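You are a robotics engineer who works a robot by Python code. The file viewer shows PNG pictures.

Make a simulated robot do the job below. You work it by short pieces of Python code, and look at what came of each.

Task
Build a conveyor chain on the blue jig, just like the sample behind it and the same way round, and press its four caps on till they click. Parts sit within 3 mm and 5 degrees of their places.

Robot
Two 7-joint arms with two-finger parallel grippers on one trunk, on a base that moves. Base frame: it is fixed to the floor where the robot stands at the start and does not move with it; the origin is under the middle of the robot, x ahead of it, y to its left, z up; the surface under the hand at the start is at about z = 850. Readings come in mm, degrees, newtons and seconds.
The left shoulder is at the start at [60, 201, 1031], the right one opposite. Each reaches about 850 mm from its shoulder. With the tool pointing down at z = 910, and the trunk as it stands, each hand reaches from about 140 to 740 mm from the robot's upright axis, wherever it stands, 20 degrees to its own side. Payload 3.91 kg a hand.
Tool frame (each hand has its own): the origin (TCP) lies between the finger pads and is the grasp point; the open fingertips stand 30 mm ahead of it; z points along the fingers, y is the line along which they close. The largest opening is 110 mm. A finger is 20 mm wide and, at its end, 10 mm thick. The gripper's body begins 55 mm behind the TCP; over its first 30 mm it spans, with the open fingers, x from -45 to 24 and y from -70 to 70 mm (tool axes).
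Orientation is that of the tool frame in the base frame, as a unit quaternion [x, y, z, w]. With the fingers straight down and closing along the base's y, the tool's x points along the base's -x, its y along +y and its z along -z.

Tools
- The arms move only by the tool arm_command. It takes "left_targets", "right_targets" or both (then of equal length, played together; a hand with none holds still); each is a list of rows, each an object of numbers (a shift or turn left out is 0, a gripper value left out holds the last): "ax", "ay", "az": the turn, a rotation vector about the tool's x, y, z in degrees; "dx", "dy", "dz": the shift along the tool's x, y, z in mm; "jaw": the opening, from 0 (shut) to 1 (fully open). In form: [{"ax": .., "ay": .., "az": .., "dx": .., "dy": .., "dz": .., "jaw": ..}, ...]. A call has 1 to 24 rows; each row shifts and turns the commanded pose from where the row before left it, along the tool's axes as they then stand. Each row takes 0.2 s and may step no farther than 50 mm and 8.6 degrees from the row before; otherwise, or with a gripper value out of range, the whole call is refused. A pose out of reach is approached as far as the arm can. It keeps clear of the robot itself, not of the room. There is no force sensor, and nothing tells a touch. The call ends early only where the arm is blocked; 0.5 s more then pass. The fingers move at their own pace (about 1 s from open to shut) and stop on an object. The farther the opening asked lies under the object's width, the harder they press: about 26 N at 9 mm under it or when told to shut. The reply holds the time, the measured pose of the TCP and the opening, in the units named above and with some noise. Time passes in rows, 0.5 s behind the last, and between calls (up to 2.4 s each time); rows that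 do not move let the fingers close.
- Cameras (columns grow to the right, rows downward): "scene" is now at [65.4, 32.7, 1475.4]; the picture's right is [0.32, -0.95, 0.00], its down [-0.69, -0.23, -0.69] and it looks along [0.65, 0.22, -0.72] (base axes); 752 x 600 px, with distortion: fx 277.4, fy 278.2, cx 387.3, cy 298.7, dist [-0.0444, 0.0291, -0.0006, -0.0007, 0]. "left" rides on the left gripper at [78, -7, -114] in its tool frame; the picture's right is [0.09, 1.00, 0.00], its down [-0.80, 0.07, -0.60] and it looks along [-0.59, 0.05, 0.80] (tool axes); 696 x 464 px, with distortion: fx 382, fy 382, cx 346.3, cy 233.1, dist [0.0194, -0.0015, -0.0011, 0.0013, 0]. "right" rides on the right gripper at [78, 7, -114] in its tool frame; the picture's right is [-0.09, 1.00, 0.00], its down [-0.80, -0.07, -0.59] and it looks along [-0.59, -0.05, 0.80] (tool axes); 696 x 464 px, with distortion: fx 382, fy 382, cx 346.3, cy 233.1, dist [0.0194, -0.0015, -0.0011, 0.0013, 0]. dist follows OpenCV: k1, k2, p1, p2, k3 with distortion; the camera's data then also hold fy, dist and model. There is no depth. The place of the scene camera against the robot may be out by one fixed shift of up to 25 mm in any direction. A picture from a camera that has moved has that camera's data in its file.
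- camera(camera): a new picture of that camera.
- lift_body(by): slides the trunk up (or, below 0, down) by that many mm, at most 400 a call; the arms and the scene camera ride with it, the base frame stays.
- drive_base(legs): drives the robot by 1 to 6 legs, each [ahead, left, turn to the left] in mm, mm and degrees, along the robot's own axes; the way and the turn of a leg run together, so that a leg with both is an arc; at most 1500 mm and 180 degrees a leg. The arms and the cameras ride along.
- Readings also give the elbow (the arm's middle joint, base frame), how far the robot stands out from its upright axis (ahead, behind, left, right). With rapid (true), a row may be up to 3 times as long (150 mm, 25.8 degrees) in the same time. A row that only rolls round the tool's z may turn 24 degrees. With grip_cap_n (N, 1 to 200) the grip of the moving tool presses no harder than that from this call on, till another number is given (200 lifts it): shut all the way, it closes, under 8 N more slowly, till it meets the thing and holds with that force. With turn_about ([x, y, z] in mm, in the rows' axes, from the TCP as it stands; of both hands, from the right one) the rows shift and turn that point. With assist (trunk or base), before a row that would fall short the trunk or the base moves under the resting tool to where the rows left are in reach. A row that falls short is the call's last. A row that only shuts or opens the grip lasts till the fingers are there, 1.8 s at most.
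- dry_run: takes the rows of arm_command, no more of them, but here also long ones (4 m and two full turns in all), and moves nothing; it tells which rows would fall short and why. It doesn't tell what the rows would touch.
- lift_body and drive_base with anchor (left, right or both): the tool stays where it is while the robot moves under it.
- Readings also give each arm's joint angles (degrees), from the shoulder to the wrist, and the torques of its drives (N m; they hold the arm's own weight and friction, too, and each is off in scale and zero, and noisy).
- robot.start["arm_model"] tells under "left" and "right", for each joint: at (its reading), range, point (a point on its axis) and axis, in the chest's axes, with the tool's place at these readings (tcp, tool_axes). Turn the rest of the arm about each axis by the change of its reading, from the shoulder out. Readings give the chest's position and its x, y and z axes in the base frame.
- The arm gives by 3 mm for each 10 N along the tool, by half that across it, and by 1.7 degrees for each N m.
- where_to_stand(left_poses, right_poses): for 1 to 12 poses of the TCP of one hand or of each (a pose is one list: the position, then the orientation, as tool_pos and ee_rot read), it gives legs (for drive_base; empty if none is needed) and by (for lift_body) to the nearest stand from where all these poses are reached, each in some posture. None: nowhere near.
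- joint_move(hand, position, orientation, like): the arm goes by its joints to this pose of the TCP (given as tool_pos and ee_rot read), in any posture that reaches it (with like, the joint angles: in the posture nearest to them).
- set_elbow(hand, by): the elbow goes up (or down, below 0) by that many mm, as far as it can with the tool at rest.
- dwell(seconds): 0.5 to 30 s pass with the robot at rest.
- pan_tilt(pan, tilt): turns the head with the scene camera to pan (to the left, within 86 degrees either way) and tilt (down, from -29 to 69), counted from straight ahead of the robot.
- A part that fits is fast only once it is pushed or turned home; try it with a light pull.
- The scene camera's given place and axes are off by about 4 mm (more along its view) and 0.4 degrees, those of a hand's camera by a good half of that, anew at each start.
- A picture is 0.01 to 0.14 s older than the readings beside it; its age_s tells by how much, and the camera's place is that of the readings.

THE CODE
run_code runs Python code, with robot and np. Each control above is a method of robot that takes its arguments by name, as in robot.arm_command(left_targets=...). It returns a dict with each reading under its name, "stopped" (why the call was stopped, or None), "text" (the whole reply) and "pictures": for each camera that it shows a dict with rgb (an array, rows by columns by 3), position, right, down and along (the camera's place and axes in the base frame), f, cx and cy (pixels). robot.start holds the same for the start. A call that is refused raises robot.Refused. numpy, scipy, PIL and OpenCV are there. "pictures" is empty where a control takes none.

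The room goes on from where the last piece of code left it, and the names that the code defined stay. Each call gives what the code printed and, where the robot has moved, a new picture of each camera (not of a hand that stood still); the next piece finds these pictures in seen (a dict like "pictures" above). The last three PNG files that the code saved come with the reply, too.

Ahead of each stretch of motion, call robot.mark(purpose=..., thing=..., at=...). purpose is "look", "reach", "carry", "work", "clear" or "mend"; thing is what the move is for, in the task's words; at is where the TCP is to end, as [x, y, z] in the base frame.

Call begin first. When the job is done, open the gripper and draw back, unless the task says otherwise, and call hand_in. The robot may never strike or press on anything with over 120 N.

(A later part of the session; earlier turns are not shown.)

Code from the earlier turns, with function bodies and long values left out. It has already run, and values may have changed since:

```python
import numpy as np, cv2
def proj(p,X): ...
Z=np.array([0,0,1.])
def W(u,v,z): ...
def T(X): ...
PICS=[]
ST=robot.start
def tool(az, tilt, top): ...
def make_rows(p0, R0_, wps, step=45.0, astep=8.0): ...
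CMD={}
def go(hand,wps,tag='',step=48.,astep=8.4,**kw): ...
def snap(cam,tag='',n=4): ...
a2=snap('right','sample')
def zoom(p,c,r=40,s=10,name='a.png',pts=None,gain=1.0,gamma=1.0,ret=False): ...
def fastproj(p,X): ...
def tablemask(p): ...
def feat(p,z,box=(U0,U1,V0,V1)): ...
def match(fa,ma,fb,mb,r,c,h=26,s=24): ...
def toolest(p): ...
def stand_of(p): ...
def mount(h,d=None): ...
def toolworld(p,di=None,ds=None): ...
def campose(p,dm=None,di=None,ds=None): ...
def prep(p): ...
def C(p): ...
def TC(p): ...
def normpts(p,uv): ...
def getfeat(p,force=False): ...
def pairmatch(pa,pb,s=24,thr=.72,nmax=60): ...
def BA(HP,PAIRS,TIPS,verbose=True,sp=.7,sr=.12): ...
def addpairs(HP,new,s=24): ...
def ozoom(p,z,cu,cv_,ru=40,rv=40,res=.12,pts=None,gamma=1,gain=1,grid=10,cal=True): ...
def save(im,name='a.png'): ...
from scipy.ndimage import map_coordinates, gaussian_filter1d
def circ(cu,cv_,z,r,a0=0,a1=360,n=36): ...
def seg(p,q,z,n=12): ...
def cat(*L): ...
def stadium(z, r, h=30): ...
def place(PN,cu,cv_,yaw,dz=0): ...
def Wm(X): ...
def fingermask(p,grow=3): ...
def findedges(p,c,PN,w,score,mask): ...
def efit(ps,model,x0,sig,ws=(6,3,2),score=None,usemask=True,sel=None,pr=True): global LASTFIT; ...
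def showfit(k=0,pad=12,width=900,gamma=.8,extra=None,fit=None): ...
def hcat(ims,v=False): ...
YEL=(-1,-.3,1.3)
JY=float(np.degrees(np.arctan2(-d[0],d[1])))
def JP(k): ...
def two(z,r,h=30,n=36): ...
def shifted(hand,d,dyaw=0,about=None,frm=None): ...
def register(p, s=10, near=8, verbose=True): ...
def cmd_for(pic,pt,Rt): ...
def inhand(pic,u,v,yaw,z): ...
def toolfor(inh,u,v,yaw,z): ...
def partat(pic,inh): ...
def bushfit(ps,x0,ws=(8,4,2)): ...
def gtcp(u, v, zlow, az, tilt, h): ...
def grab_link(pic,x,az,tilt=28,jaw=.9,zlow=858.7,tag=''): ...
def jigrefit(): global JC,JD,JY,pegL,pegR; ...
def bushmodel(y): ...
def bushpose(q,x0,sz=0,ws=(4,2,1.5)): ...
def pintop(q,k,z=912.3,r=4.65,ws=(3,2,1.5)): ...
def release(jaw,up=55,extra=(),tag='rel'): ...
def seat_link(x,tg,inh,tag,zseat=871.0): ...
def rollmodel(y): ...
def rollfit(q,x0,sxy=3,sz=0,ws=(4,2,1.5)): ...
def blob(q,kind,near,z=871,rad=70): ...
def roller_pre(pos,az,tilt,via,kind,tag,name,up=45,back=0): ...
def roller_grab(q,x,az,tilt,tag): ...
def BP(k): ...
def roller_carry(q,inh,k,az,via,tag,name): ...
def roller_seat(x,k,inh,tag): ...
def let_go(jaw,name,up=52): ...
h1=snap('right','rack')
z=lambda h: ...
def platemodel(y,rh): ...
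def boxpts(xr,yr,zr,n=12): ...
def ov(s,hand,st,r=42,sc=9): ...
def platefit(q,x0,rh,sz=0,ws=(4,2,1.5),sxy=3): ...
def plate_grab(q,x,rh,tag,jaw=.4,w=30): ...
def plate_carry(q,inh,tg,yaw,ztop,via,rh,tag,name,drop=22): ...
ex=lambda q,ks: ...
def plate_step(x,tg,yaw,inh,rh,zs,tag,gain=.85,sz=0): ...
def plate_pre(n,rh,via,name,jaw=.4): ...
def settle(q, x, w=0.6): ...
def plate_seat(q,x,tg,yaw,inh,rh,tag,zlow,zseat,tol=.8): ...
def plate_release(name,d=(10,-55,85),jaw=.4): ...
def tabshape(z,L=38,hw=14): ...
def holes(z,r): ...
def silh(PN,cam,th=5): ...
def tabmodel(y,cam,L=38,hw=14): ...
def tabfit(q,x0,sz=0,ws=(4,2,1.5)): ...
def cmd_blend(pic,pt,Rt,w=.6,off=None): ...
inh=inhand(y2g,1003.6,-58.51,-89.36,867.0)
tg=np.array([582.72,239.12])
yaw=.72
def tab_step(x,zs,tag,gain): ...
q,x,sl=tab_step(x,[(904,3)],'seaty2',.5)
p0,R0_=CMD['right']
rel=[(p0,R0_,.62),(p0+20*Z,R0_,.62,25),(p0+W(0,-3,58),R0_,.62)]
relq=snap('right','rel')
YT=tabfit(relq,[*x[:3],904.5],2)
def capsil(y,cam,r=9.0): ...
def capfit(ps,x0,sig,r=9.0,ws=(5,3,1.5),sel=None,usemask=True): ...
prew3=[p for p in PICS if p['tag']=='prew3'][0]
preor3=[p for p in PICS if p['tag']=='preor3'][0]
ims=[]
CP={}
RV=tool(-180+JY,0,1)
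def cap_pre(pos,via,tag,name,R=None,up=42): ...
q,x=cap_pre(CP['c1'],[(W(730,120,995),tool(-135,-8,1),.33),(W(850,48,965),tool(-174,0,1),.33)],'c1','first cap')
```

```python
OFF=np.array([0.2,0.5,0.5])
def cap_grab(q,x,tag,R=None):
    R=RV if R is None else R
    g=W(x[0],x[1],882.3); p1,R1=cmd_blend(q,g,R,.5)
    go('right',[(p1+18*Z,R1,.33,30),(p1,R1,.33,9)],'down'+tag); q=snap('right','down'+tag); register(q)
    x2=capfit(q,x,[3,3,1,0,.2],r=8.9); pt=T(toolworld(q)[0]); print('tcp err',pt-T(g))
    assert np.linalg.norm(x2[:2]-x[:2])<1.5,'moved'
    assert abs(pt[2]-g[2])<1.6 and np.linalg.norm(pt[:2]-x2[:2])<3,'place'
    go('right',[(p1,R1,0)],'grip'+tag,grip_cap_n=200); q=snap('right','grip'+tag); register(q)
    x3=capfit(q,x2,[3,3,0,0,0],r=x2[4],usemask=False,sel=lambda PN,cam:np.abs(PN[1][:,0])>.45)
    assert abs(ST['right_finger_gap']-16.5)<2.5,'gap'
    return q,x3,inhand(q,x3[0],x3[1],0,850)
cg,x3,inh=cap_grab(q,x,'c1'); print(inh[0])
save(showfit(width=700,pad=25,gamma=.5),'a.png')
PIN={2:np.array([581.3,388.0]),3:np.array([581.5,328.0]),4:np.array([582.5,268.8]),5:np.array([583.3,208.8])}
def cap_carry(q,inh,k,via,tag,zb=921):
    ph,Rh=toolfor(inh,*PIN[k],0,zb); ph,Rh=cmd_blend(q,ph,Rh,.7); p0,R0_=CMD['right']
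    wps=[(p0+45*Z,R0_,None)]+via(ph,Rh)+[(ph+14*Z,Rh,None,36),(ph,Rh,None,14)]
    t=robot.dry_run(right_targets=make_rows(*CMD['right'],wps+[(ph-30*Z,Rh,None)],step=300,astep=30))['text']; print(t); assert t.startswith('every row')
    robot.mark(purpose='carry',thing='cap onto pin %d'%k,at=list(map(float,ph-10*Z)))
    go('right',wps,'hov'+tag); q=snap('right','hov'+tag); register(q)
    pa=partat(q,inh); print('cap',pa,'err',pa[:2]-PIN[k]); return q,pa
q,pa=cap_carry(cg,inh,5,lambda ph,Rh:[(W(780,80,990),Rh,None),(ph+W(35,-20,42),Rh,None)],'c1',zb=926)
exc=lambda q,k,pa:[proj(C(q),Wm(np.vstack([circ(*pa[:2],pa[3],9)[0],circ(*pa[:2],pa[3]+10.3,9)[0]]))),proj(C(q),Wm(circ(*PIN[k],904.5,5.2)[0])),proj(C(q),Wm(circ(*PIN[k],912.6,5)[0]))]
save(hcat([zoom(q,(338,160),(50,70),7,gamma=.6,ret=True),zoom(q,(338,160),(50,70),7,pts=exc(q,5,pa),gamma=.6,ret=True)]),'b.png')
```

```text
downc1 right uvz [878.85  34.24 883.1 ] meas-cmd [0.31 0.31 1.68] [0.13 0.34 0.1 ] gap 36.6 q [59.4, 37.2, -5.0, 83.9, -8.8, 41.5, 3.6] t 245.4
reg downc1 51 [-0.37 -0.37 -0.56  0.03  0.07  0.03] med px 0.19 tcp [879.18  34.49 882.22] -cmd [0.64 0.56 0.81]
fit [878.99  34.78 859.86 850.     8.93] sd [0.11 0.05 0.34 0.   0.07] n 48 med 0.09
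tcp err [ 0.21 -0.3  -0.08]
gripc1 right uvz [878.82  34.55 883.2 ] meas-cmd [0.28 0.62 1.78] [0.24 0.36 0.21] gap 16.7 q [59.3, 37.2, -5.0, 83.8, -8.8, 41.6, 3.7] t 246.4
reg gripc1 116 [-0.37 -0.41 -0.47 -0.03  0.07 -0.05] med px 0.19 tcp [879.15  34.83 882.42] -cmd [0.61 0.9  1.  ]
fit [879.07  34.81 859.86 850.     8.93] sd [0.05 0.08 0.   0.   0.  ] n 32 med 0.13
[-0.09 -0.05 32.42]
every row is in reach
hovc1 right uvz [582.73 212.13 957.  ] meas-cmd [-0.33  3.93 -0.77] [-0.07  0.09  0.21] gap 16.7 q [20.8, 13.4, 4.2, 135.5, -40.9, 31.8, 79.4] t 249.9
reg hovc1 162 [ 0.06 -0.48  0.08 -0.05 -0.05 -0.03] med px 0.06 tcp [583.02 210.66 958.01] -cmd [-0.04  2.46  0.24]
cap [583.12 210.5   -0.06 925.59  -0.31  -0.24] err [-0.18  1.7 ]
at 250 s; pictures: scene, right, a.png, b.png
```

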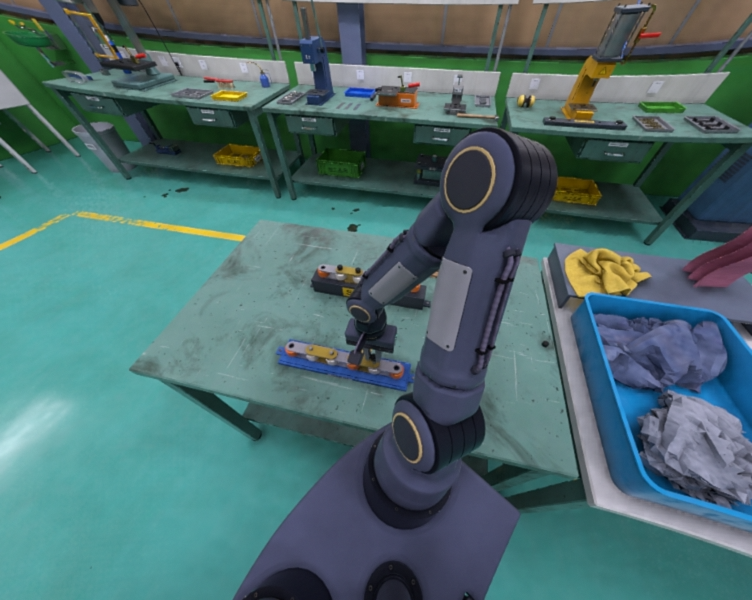

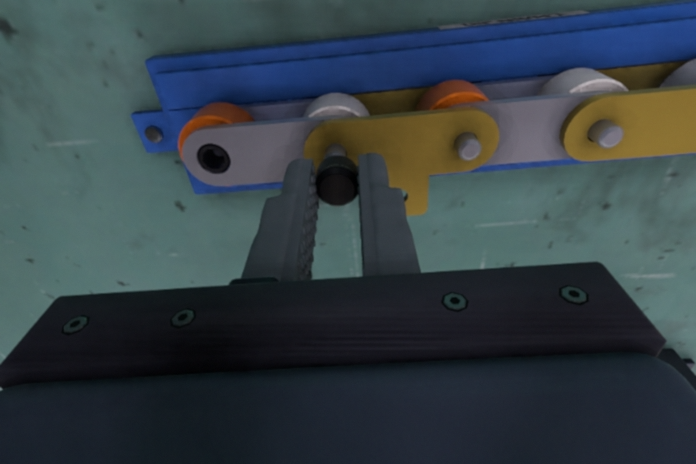

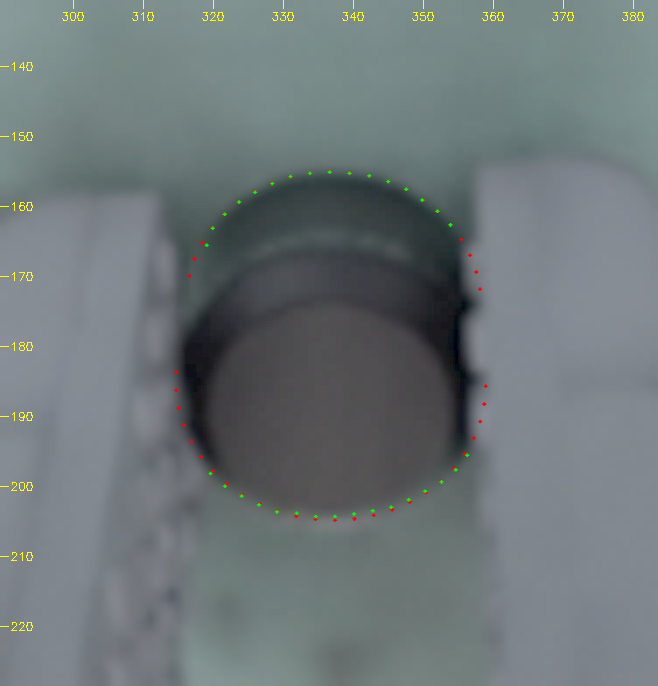

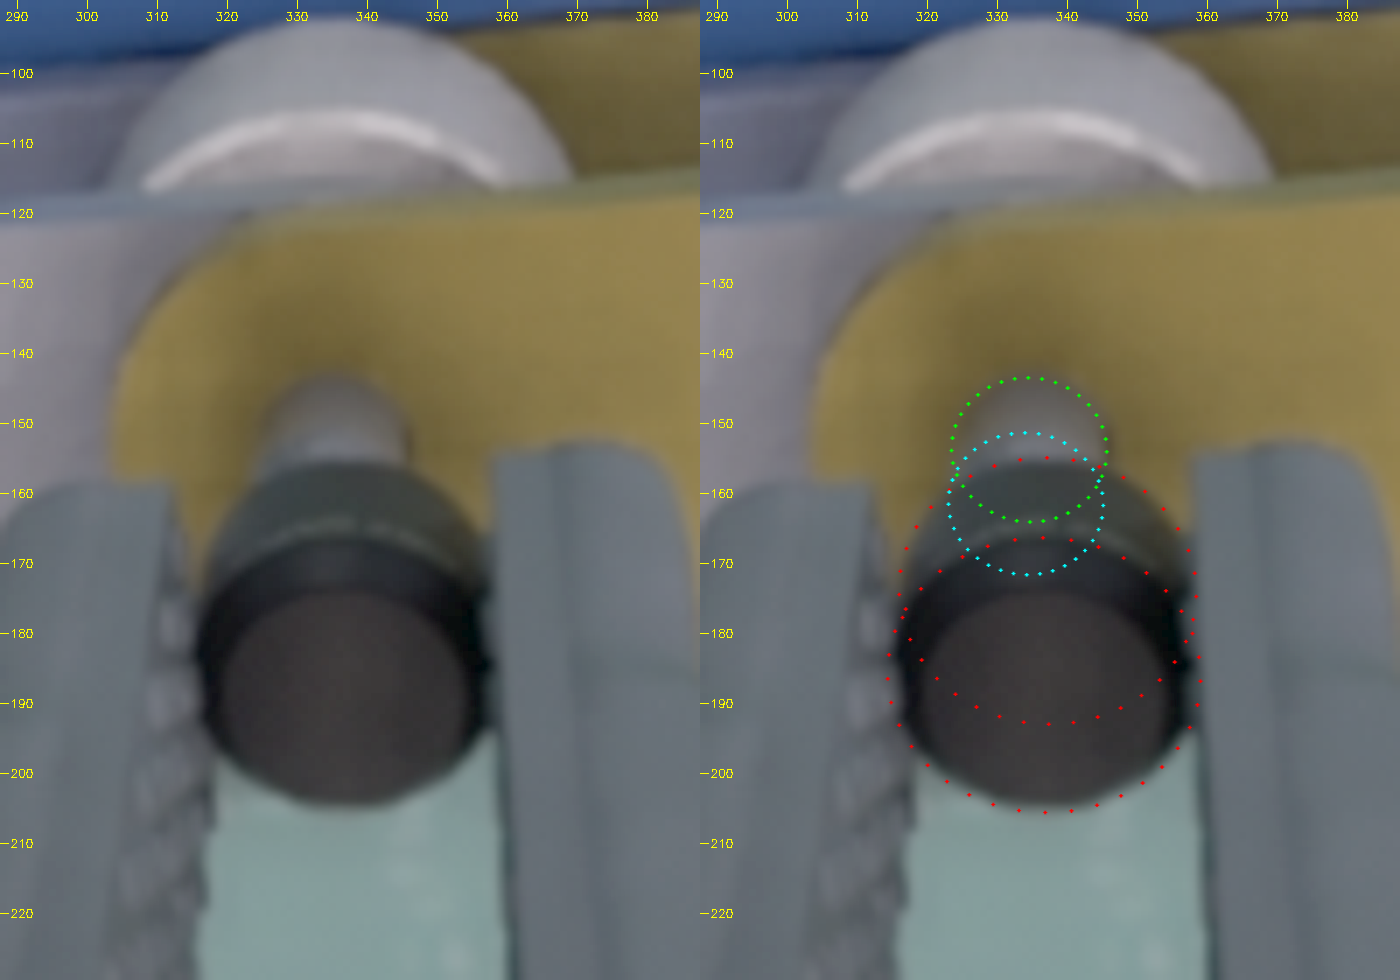

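```python
def cap_step(q,pa,k,zs,tag,gain=.85,w=0):
    y=settle(q,pa[:4],w) if w else pa
    e=PIN[k]-y[:2]; p1,R1=shifted('right',(e[0]*gain,e[1]*gain,0)); z=lambda h:p1+(h-y[3])*Z
    r=go('right',[(z(h),R1,None,s) for h,s in zs],tag); q=snap('right',tag); register(q)
    pa=partat(q,inh); print('cap bottom z',pa[3].round(2),'err',pa[:2]-PIN[k],'tilt',pa[4:],'torques',r['right_joint torques']); return q,pa
def capview(q,k,pa): return hcat([zoom(q,(338,165),(42,55),7,gamma=.6,ret=True),zoom(q,(338,165),(42,55),7,pts=exc(q,k,pa),gamma=.6,ret=True)])
hq=q
pp=efit(hq,lambda y:circ(*y),[*PIN[4],913.5,4],[2,2,0,.6],ws=(2,1.5)); pp=efit(hq,lambda y:circ(*y),[*PIN[3],913.5,4],[2,2,0,.6],ws=(2,1.5))
q,pa=cap_step(q,pa,5,[(916,5)],'lowc1',gain=1.,w=.45)
save(capview(q,5,pa),'b.png')
```

```text
fit [582.97 269.11 913.5    3.88] sd [0.07 0.09 0.   0.06] n 29 med 0.18
fit [581.26 328.07 913.5    4.51] sd [0.1  0.11 0.   0.08] n 22 med 0.22
lowc1 right uvz [584.1  209.24 949.4 ] meas-cmd [0.97 1.86 1.34] [-0.2   0.19  0.21] gap 16.7 q [20.7, 15.2, 3.0, 135.9, -43.2, 29.7, 81.1] t 250.6
reg lowc1 145 [-0.09  0.14 -0.81  0.07 -0.09 -0.04] med px 0.07 tcp [583.61 209.08 948.47] -cmd [0.48 1.7  0.41]
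cap bottom z 916.05 err [0.38 0.12] tilt [-0.26 -0.26] torques [-2.69, -6.7, 1.66, -2.02, 0.05, -0.11, 0.12]
at 251 s; pictures: scene, right, b.png
```

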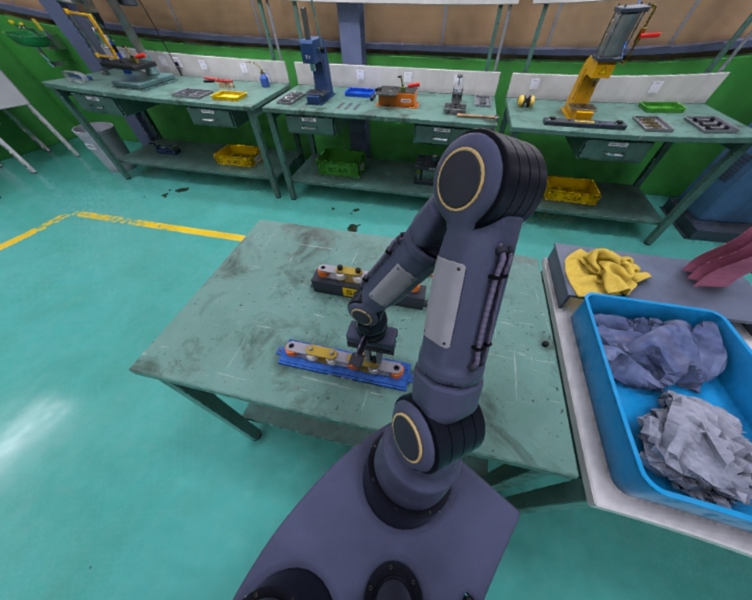

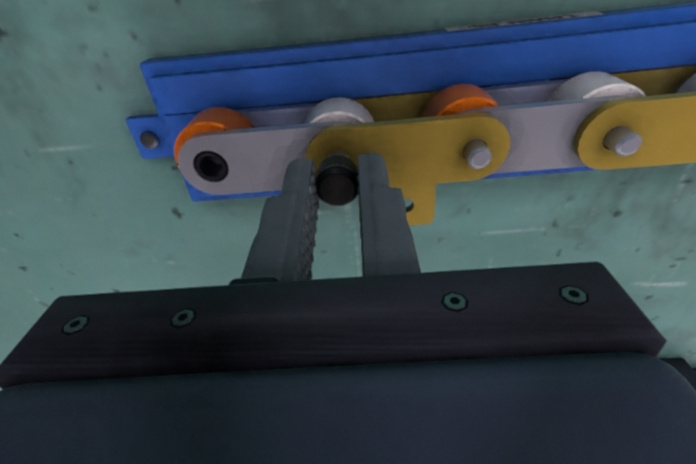

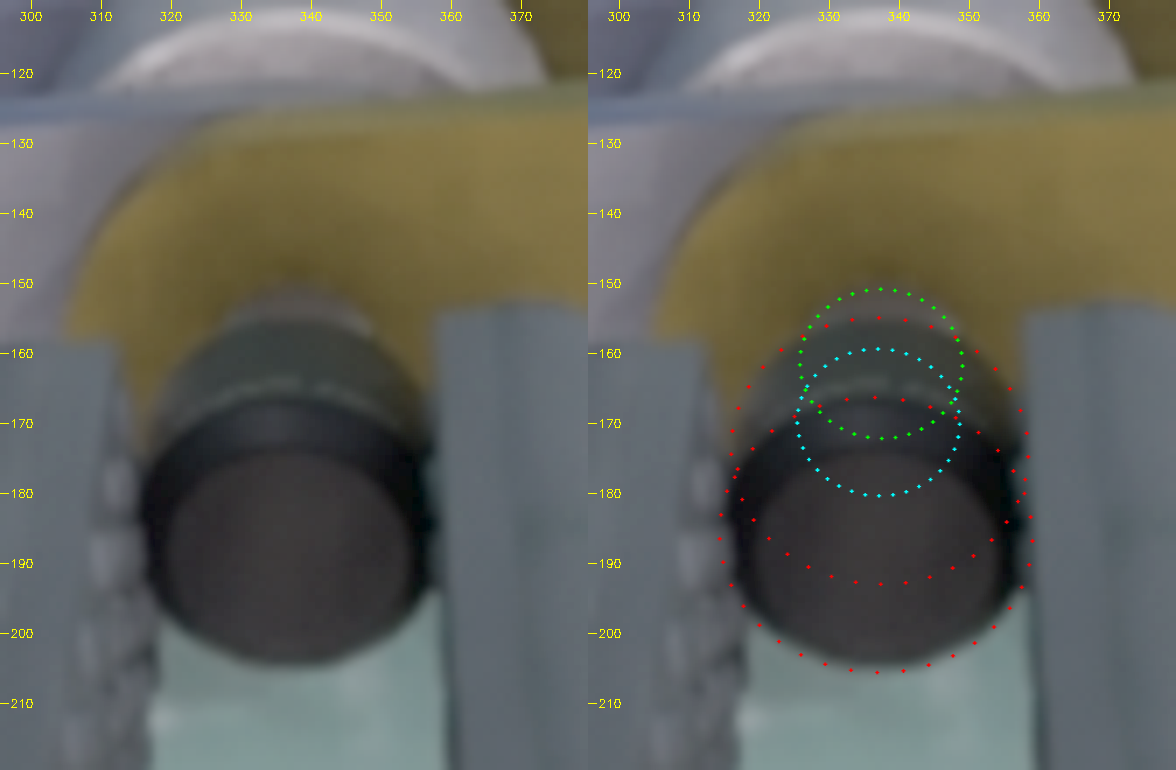

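```python
def capedge(q):
    # row of the cap's far top edge in the hand picture; 1 px is about 0.8 mm of slip along the fingers
    g=q['rgb'].astype(float).mean(2)[185:222,332:342].mean(1); d=gaussian_filter1d(g,1,order=1); i=d.argmax()
    return 185+i+(d[i-1]-d[i+1])/(2*(d[i-1]-2*d[i]+d[i+1]))
print(capedge(cg),capedge(q))
robot.mark(purpose='work',thing='press the cap onto pin 5',at=list(map(float,W(*PIN[5],937))))
zref=(CMD['right'][0][2],pa[3])
q,pa=cap_step(q,pa,5,[(910,2),(904,3)],'insc1',gain=.5)
print('edge',capedge(q),'commanded cap z',CMD['right'][0][2]-zref[0]+zref[1])
save(capview(q,5,pa),'b.png')
```

```text
203.970259869214 205.02502024115685
insc1 right uvz [582.96 209.61 938.6 ] meas-cmd [0.02 2.29 2.59] [0.16 0.11 0.1 ] gap 16.7 q [20.4, 17.2, 1.3, 136.3, -46.2, 27.1, 83.4] t 252.1
reg insc1 137 [-0.22 -0.83 -0.3   0.04  0.02  0.  ] med px 0.07 tcp [583.5  208.17 938.27] -cmd [0.56 0.85 2.26]
cap bottom z 905.86 err [ 0.32 -0.65] tilt [-0.35  0.  ] torques [-2.07, -5.54, 0.6, -0.13, 0.05, 0.36, 0.11]
edge 204.9786008800216 commanded cap z 903.9999999999998
at 252 s; pictures: scene, right, b.png
```

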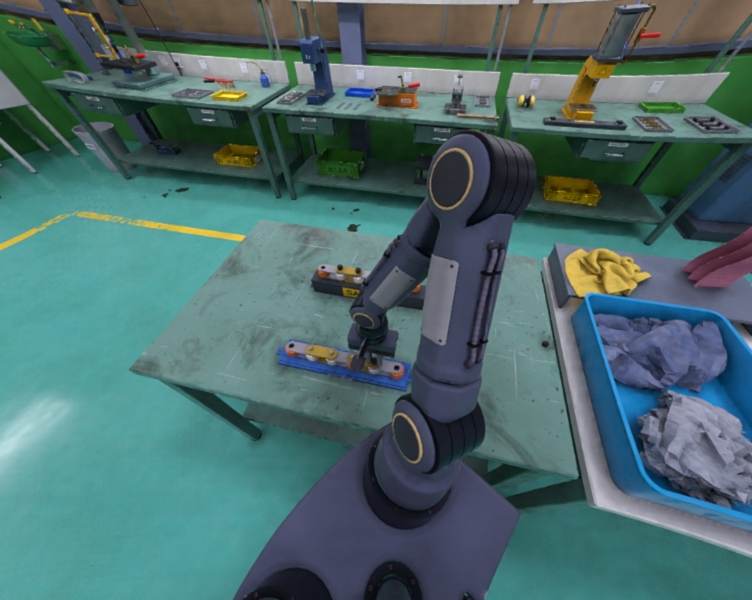

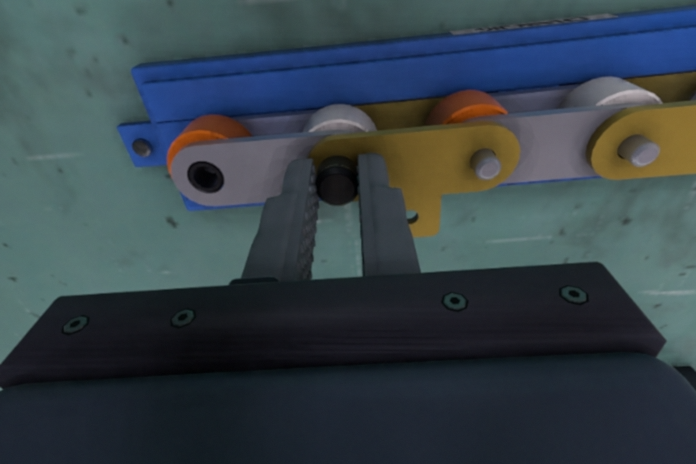

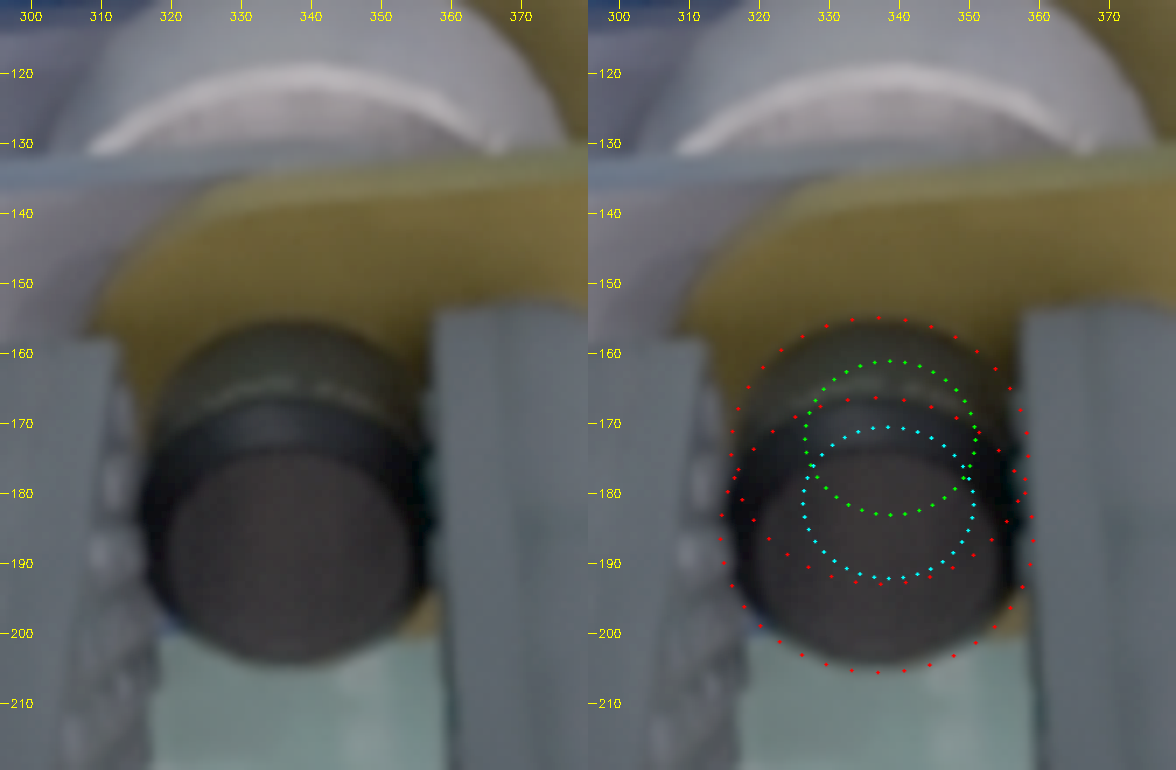

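```python
def press(dz,tag,step=2):
    p1,R1=shifted('right',(0,0,dz))
    r=go('right',[(p1,R1,None,step)],tag); q=snap('right',tag); register(q)
    pa=partat(q,inh); print('cap bottom z',pa[3].round(2),'xy',pa[:2],'tilt',pa[4:],'edge',capedge(q).round(2),'commanded',round(CMD['right'][0][2]-zref[0]+zref[1],1),'torques',r['right_joint torques']); return q,pa
q,pa=press(-6,'pressc1')
print(ST['text'])
save(capview(q,5,pa),'b.png')
```

```text
pressc1 right uvz [584.19 209.63 936.5 ] meas-cmd [1.25 2.31 6.49] [0.17 0.   0.21] gap 17.1 q [20.0, 18.0, 0.7, 136.3, -47.2, 26.4, 84.4] t 252.9
reg pressc1 137 [-0.95 -0.84 -0.61  0.06 -0.03 -0.03] med px 0.07 tcp [583.34 208.47 935.53] -cmd [0.39 1.15 5.52]
cap bottom z 903.12 xy [583.52 208.46] tilt [-0.47  0.02] edge 206.99 commanded 898.0 torques [-1.35, -4.22, 0.51, 0.82, 0.3, 0.33, 0.06]
time: 252.9
left_tool_pos: [-105.7, 605.6, 1212.0]
left_ee_rot: [-0.606, 0.795, -0.001, 0.0]
left_finger_gap: 109.9
left_joint angles: [13.4, 2.7, 0.5, 88.0, -19.6, 85.1, -11.9]
left_joint torques: [-3.34, -6.83, 2.52, -7.37, 0.1, 0.04, -0.01]
left_elbow: [-125.9, 295.1, 1445.6]
right_tool_pos: [520.3, 338.4, 936.5]
right_ee_rot: [-0.12, 0.993, 0.0, 0.001]
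right_finger_gap: 17.1
right_joint angles: [20.0, 18.0, 0.7, 136.3, -47.2, 26.4, 84.4]
right_joint torques: [-1.35, -4.22, 0.51, 0.82, 0.3, 0.33, 0.06]
right_elbow: [537.9, 200.8, 1417.6]
right joints allow a turn about the tool's z of: [200.0, -280.0]
trunk travel left (down, up): [-574.0, 16.0]
robot x, y, heading: [165.4, 137.2, 74.7]
stands out: [426.0, 287.0, 455.0, 414.0]
chest position: [163.6, 137.4, 1129.8]
chest axes: [[0.2645, 0.9644, -0.0008], [-0.9644, 0.2645, -0.0006], [-0.0004, 0.001, 1.0]]
head pan, tilt: [-48.0, 50.0]
at 253 s; pictures: scene, b.png
```

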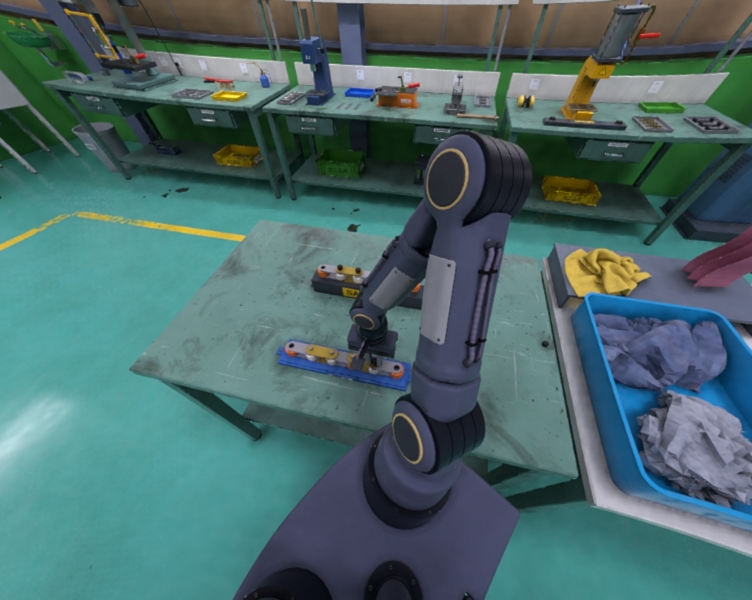

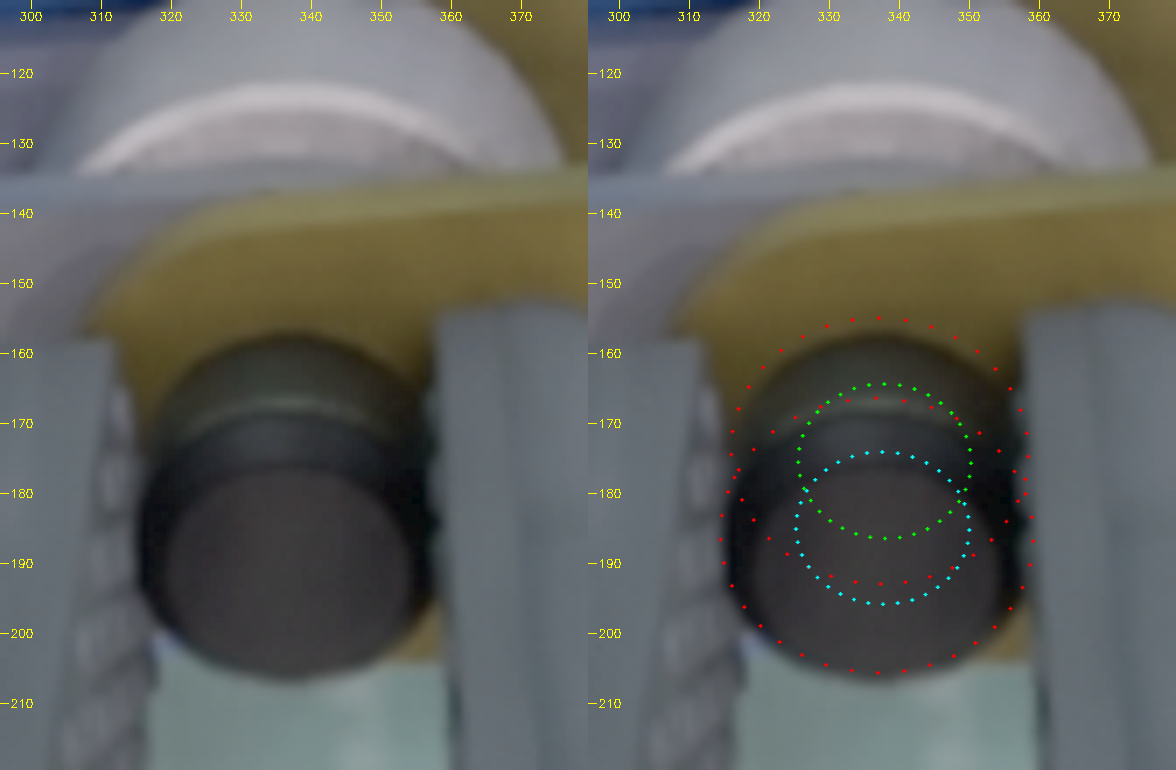

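```python
pq=q
def tabz(q):
    cam=T(C(q)['position'])
    return efit(q,lambda y:tabmodel(y,cam),[*YT[:3],904.7],[1.5,1.5,2,3],ws=(4,2,1.5),score=YEL,sel=lambda PN,cam:np.arange(len(PN[0]))<len(PN[0])-72)
tabz(pq)
robot.mark(purpose='work',thing='check the cap on pin 5 with a light pull',at=list(map(float,W(*PIN[5],938))))
q,pa=press(8.5,'pullc1',step=3)
tabz(q)
save(hcat([zoom(pq,(380,170),(190,75),4,gamma=.6,ret=True),zoom(q,(380,170),(190,75),4,gamma=.6,ret=True)],True),'b.png')
```

```text
fit [582.78 238.59   0.7  904.87] sd [0.16 0.14 0.11 0.33] n 46 med 0.13
pullc1 right uvz [582.76 209.66 936.5 ] meas-cmd [-0.18  2.34 -2.01] [0.26 0.24 0.21] gap 16.9 q [20.2, 17.5, 1.0, 136.4, -46.4, 26.8, 83.6] t 253.8
reg pullc1 140 [-0.04 -0.56  0.48 -0.06 -0.09 -0.02] med px 0.07 tcp [583.5  208.28 936.36] -cmd [ 0.56  0.96 -2.15]
cap bottom z 903.94 xy [583.57 208.22] tilt [-0.28 -0.06] edge 207.1 commanded 906.5 torques [-2.23, -8.0, 1.4, -1.1, 0.05, 0.58, 0.1]
fit [582.94 238.11   0.96 905.68] sd [0.16 0.14 0.11 0.34] n 46 med 0.12
at 254 s; pictures: scene, b.png
```

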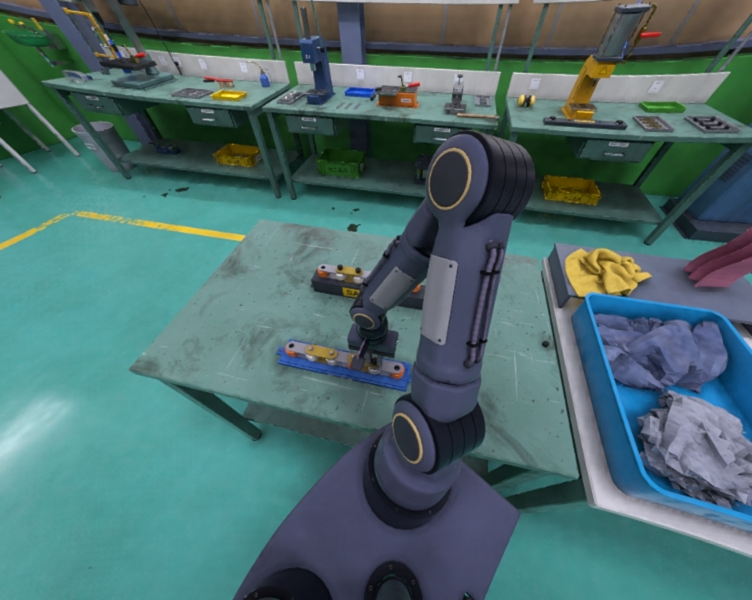

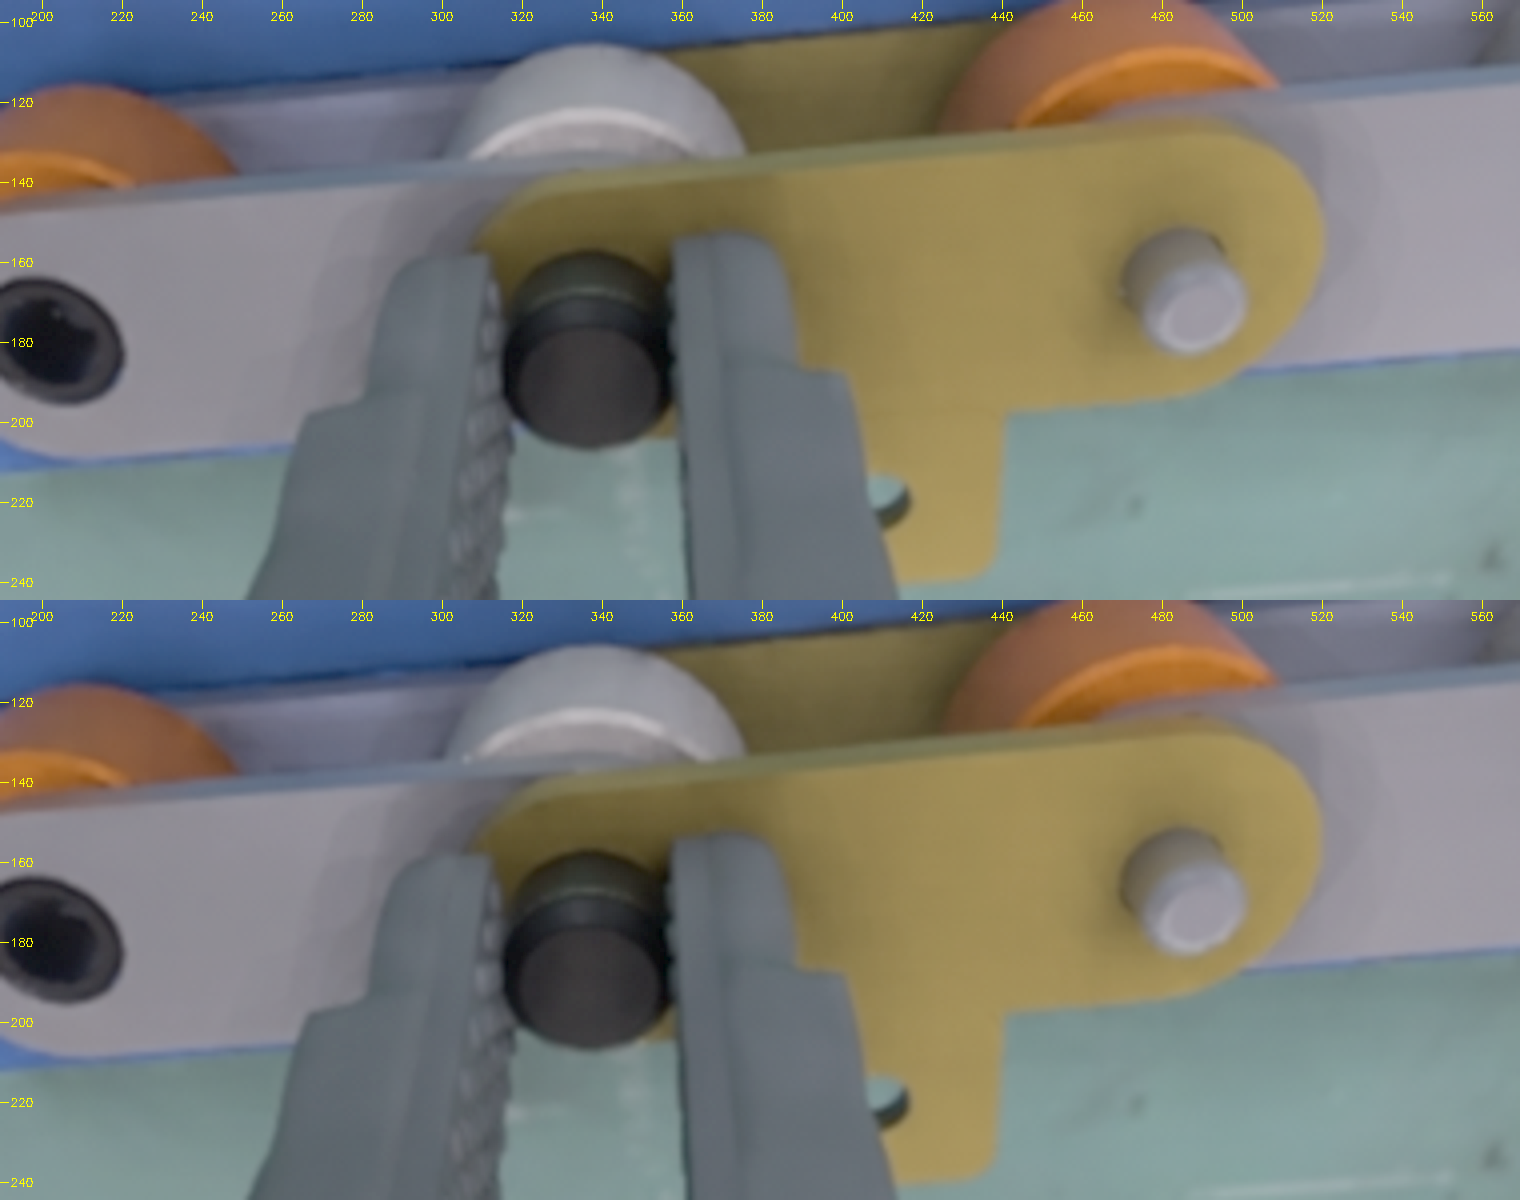

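```python
q,pa=press(2.0,'pullc1b',step=3)
tabz(q)
save(hcat([zoom(pq,(380,170),(190,75),4,gamma=.6,ret=True),zoom(q,(380,170),(190,75),4,gamma=.6,ret=True)],True),'b.png')
```

```text
pullc1b right uvz [582.95 208.28 941.2 ] meas-cmd [0.01 0.96 0.69] [0.04 0.1  0.21] gap 16.9 q [20.4, 16.7, 1.6, 136.2, -45.2, 27.9, 82.5] t 254.4
reg pullc1b 167 [ 0.02 -0.43 -0.38  0.01 -0.06  0.  ] med px 0.07 tcp [583.64 207.66 941.01] -cmd [0.7  0.34 0.5 ]
cap bottom z 908.59 xy [583.74 207.55] tilt [-0.31 -0.16] edge 207.1 commanded 908.5 torques [-1.76, -6.26, 1.24, -1.38, 0.09, 0.15, 0.07]
fit [583.37 238.46   0.75 903.56] sd [0.18 0.17 0.15 0.41] n 45 med 0.15
at 254 s; pictures: scene, right, b.png
```

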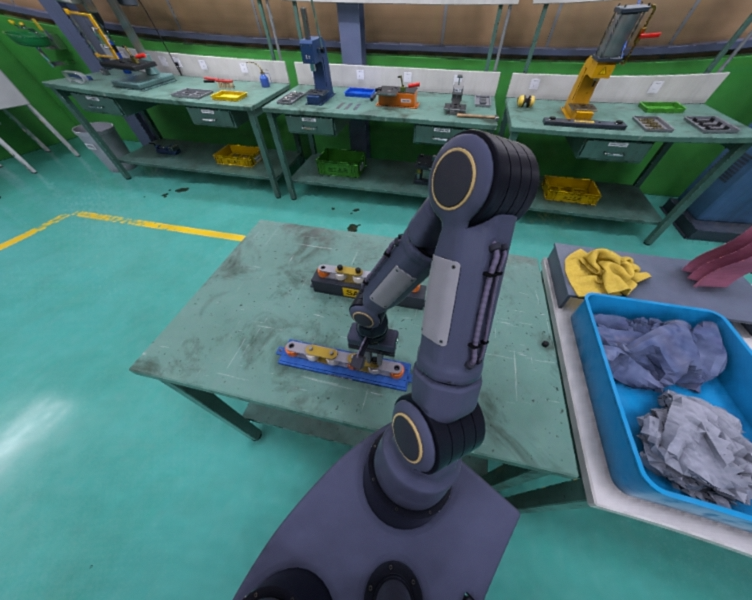

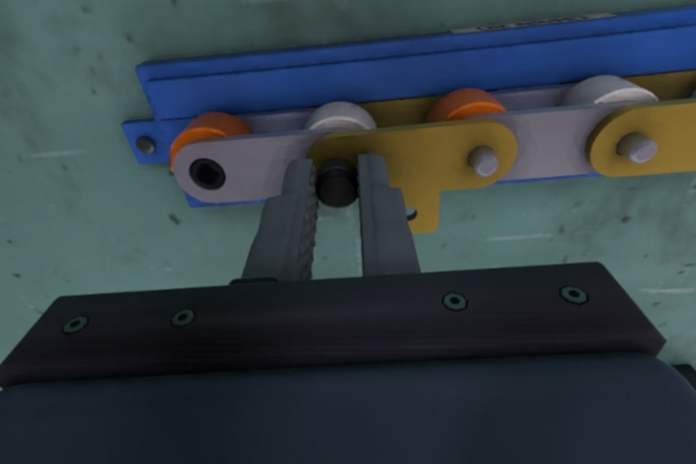

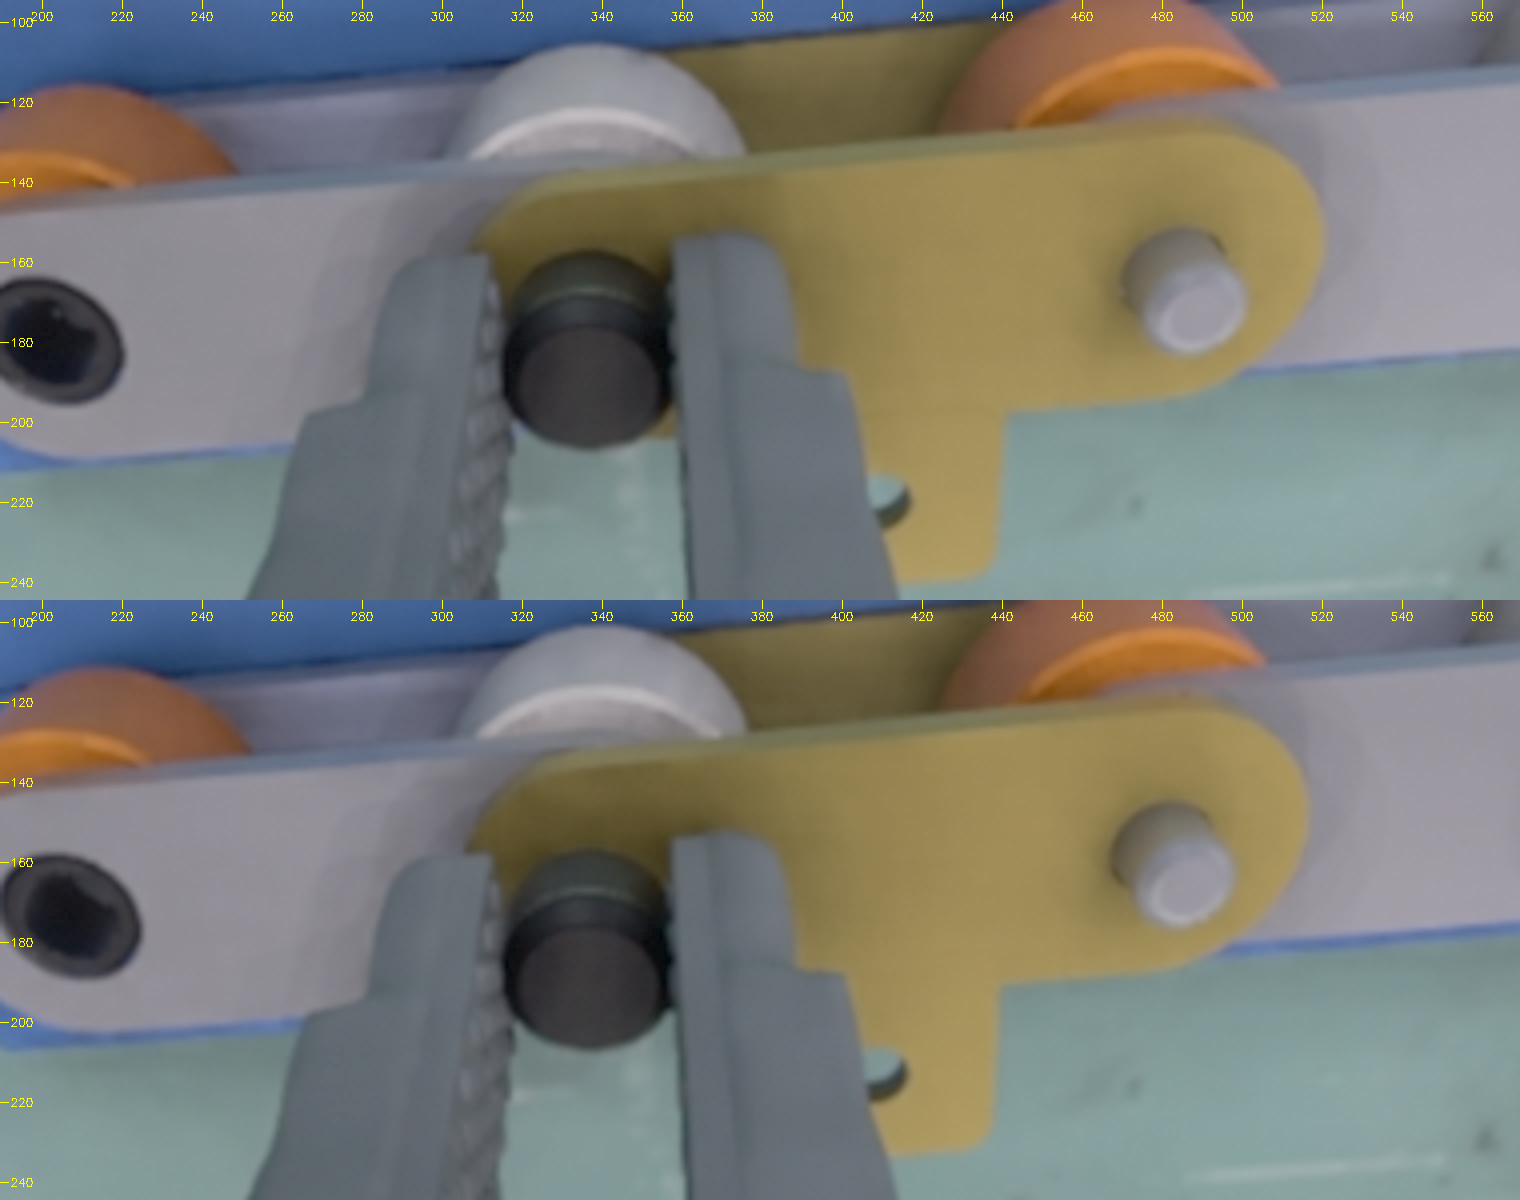

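```python
inh=(inh[0]-np.array([0,0,1.55]),inh[1])
pa=partat(q,inh); print(pa)
robot.mark(purpose='mend',thing='lift the freed cap clear of pin 5 to press it again',at=list(map(float,W(*PIN[5],950))))
YT2=efit(q,lambda y:tabmodel(y,T(C(q)['position'])),[*YT[:3],904.6],[1.5,1.5,2,0],ws=(3,1.5),score=YEL,sel=lambda PN,cam:np.arange(len(PN[0]))<len(PN[0])-72)
q,pa=cap_step(q,pa,5,[(919.5,5)],'clearc1',gain=.6)
def pinsT(q,x0):
    cam=T(C(q)['position'])
    y=efit(q,lambda y:tabmodel(y,cam),[*x0[:3],904.6],[1.5,1.5,2,0],ws=(3,1.5),score=YEL,sel=lambda PN,cam:np.arange(len(PN[0]))<len(PN[0])-72)
    a=np.radians(y[2]); d=30*np.array([-np.sin(a),np.cos(a)]); print('pins',y[:2]+d,y[:2]-d); return y,y[:2]+d,y[:2]-d
YT2,PIN[4],PIN[5]=pinsT(q,YT); print(pa[:2]-PIN[5])
save(capview(q,5,pa),'b.png')
# sample: heights of plate and cap tops
ys=efit(a2,lambda y:place(tabshape(y[3]),*y[:3]),[852.6,241.5,.6,952],[2,2,2,5],ws=(4,2,1.5),score=YEL)
save(zoom(a2,(354,175),(85,60),8,gamma=.5,ret=True),'a.png')
```

```text
[583.74 207.55  -0.03 910.14  -0.31  -0.16]
fit [582.92 238.04   0.99 904.6 ] sd [0.05 0.07 0.11 0.  ] n 43 med 0.17
clearc1 right uvz [583.98 210.91 950.1 ] meas-cmd [1.31 2.84 0.23] [ 0.06 -0.01  0.21] gap 16.9 q [20.7, 14.8, 2.7, 135.8, -42.6, 30.0, 80.3] t 255.3
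reg clearc1 189 [ 0.15 -0.86 -0.17 -0.04  0.03 -0.02] med px 0.07 tcp [584.6  208.54 950.06] -cmd [1.93 0.47 0.19]
cap bottom z 919.19 err [ 1.41 -0.41] tilt [-0.33 -0.23] torques [-2.12, -6.96, 1.84, -1.7, 0.23, 0.0, 0.06]
fit [582.95 238.01   1.14 904.6 ] sd [0.06 0.07 0.12 0.  ] n 43 med 0.22
pins [582.35 268.01] [583.55 208.02]
[1.16 0.37]
fit [852.54 241.51   0.68 952.23] sd [0.06 0.07 0.14 0.34] n 73 med 0.28
at 255 s; pictures: scene, right, b.png, a.png
```

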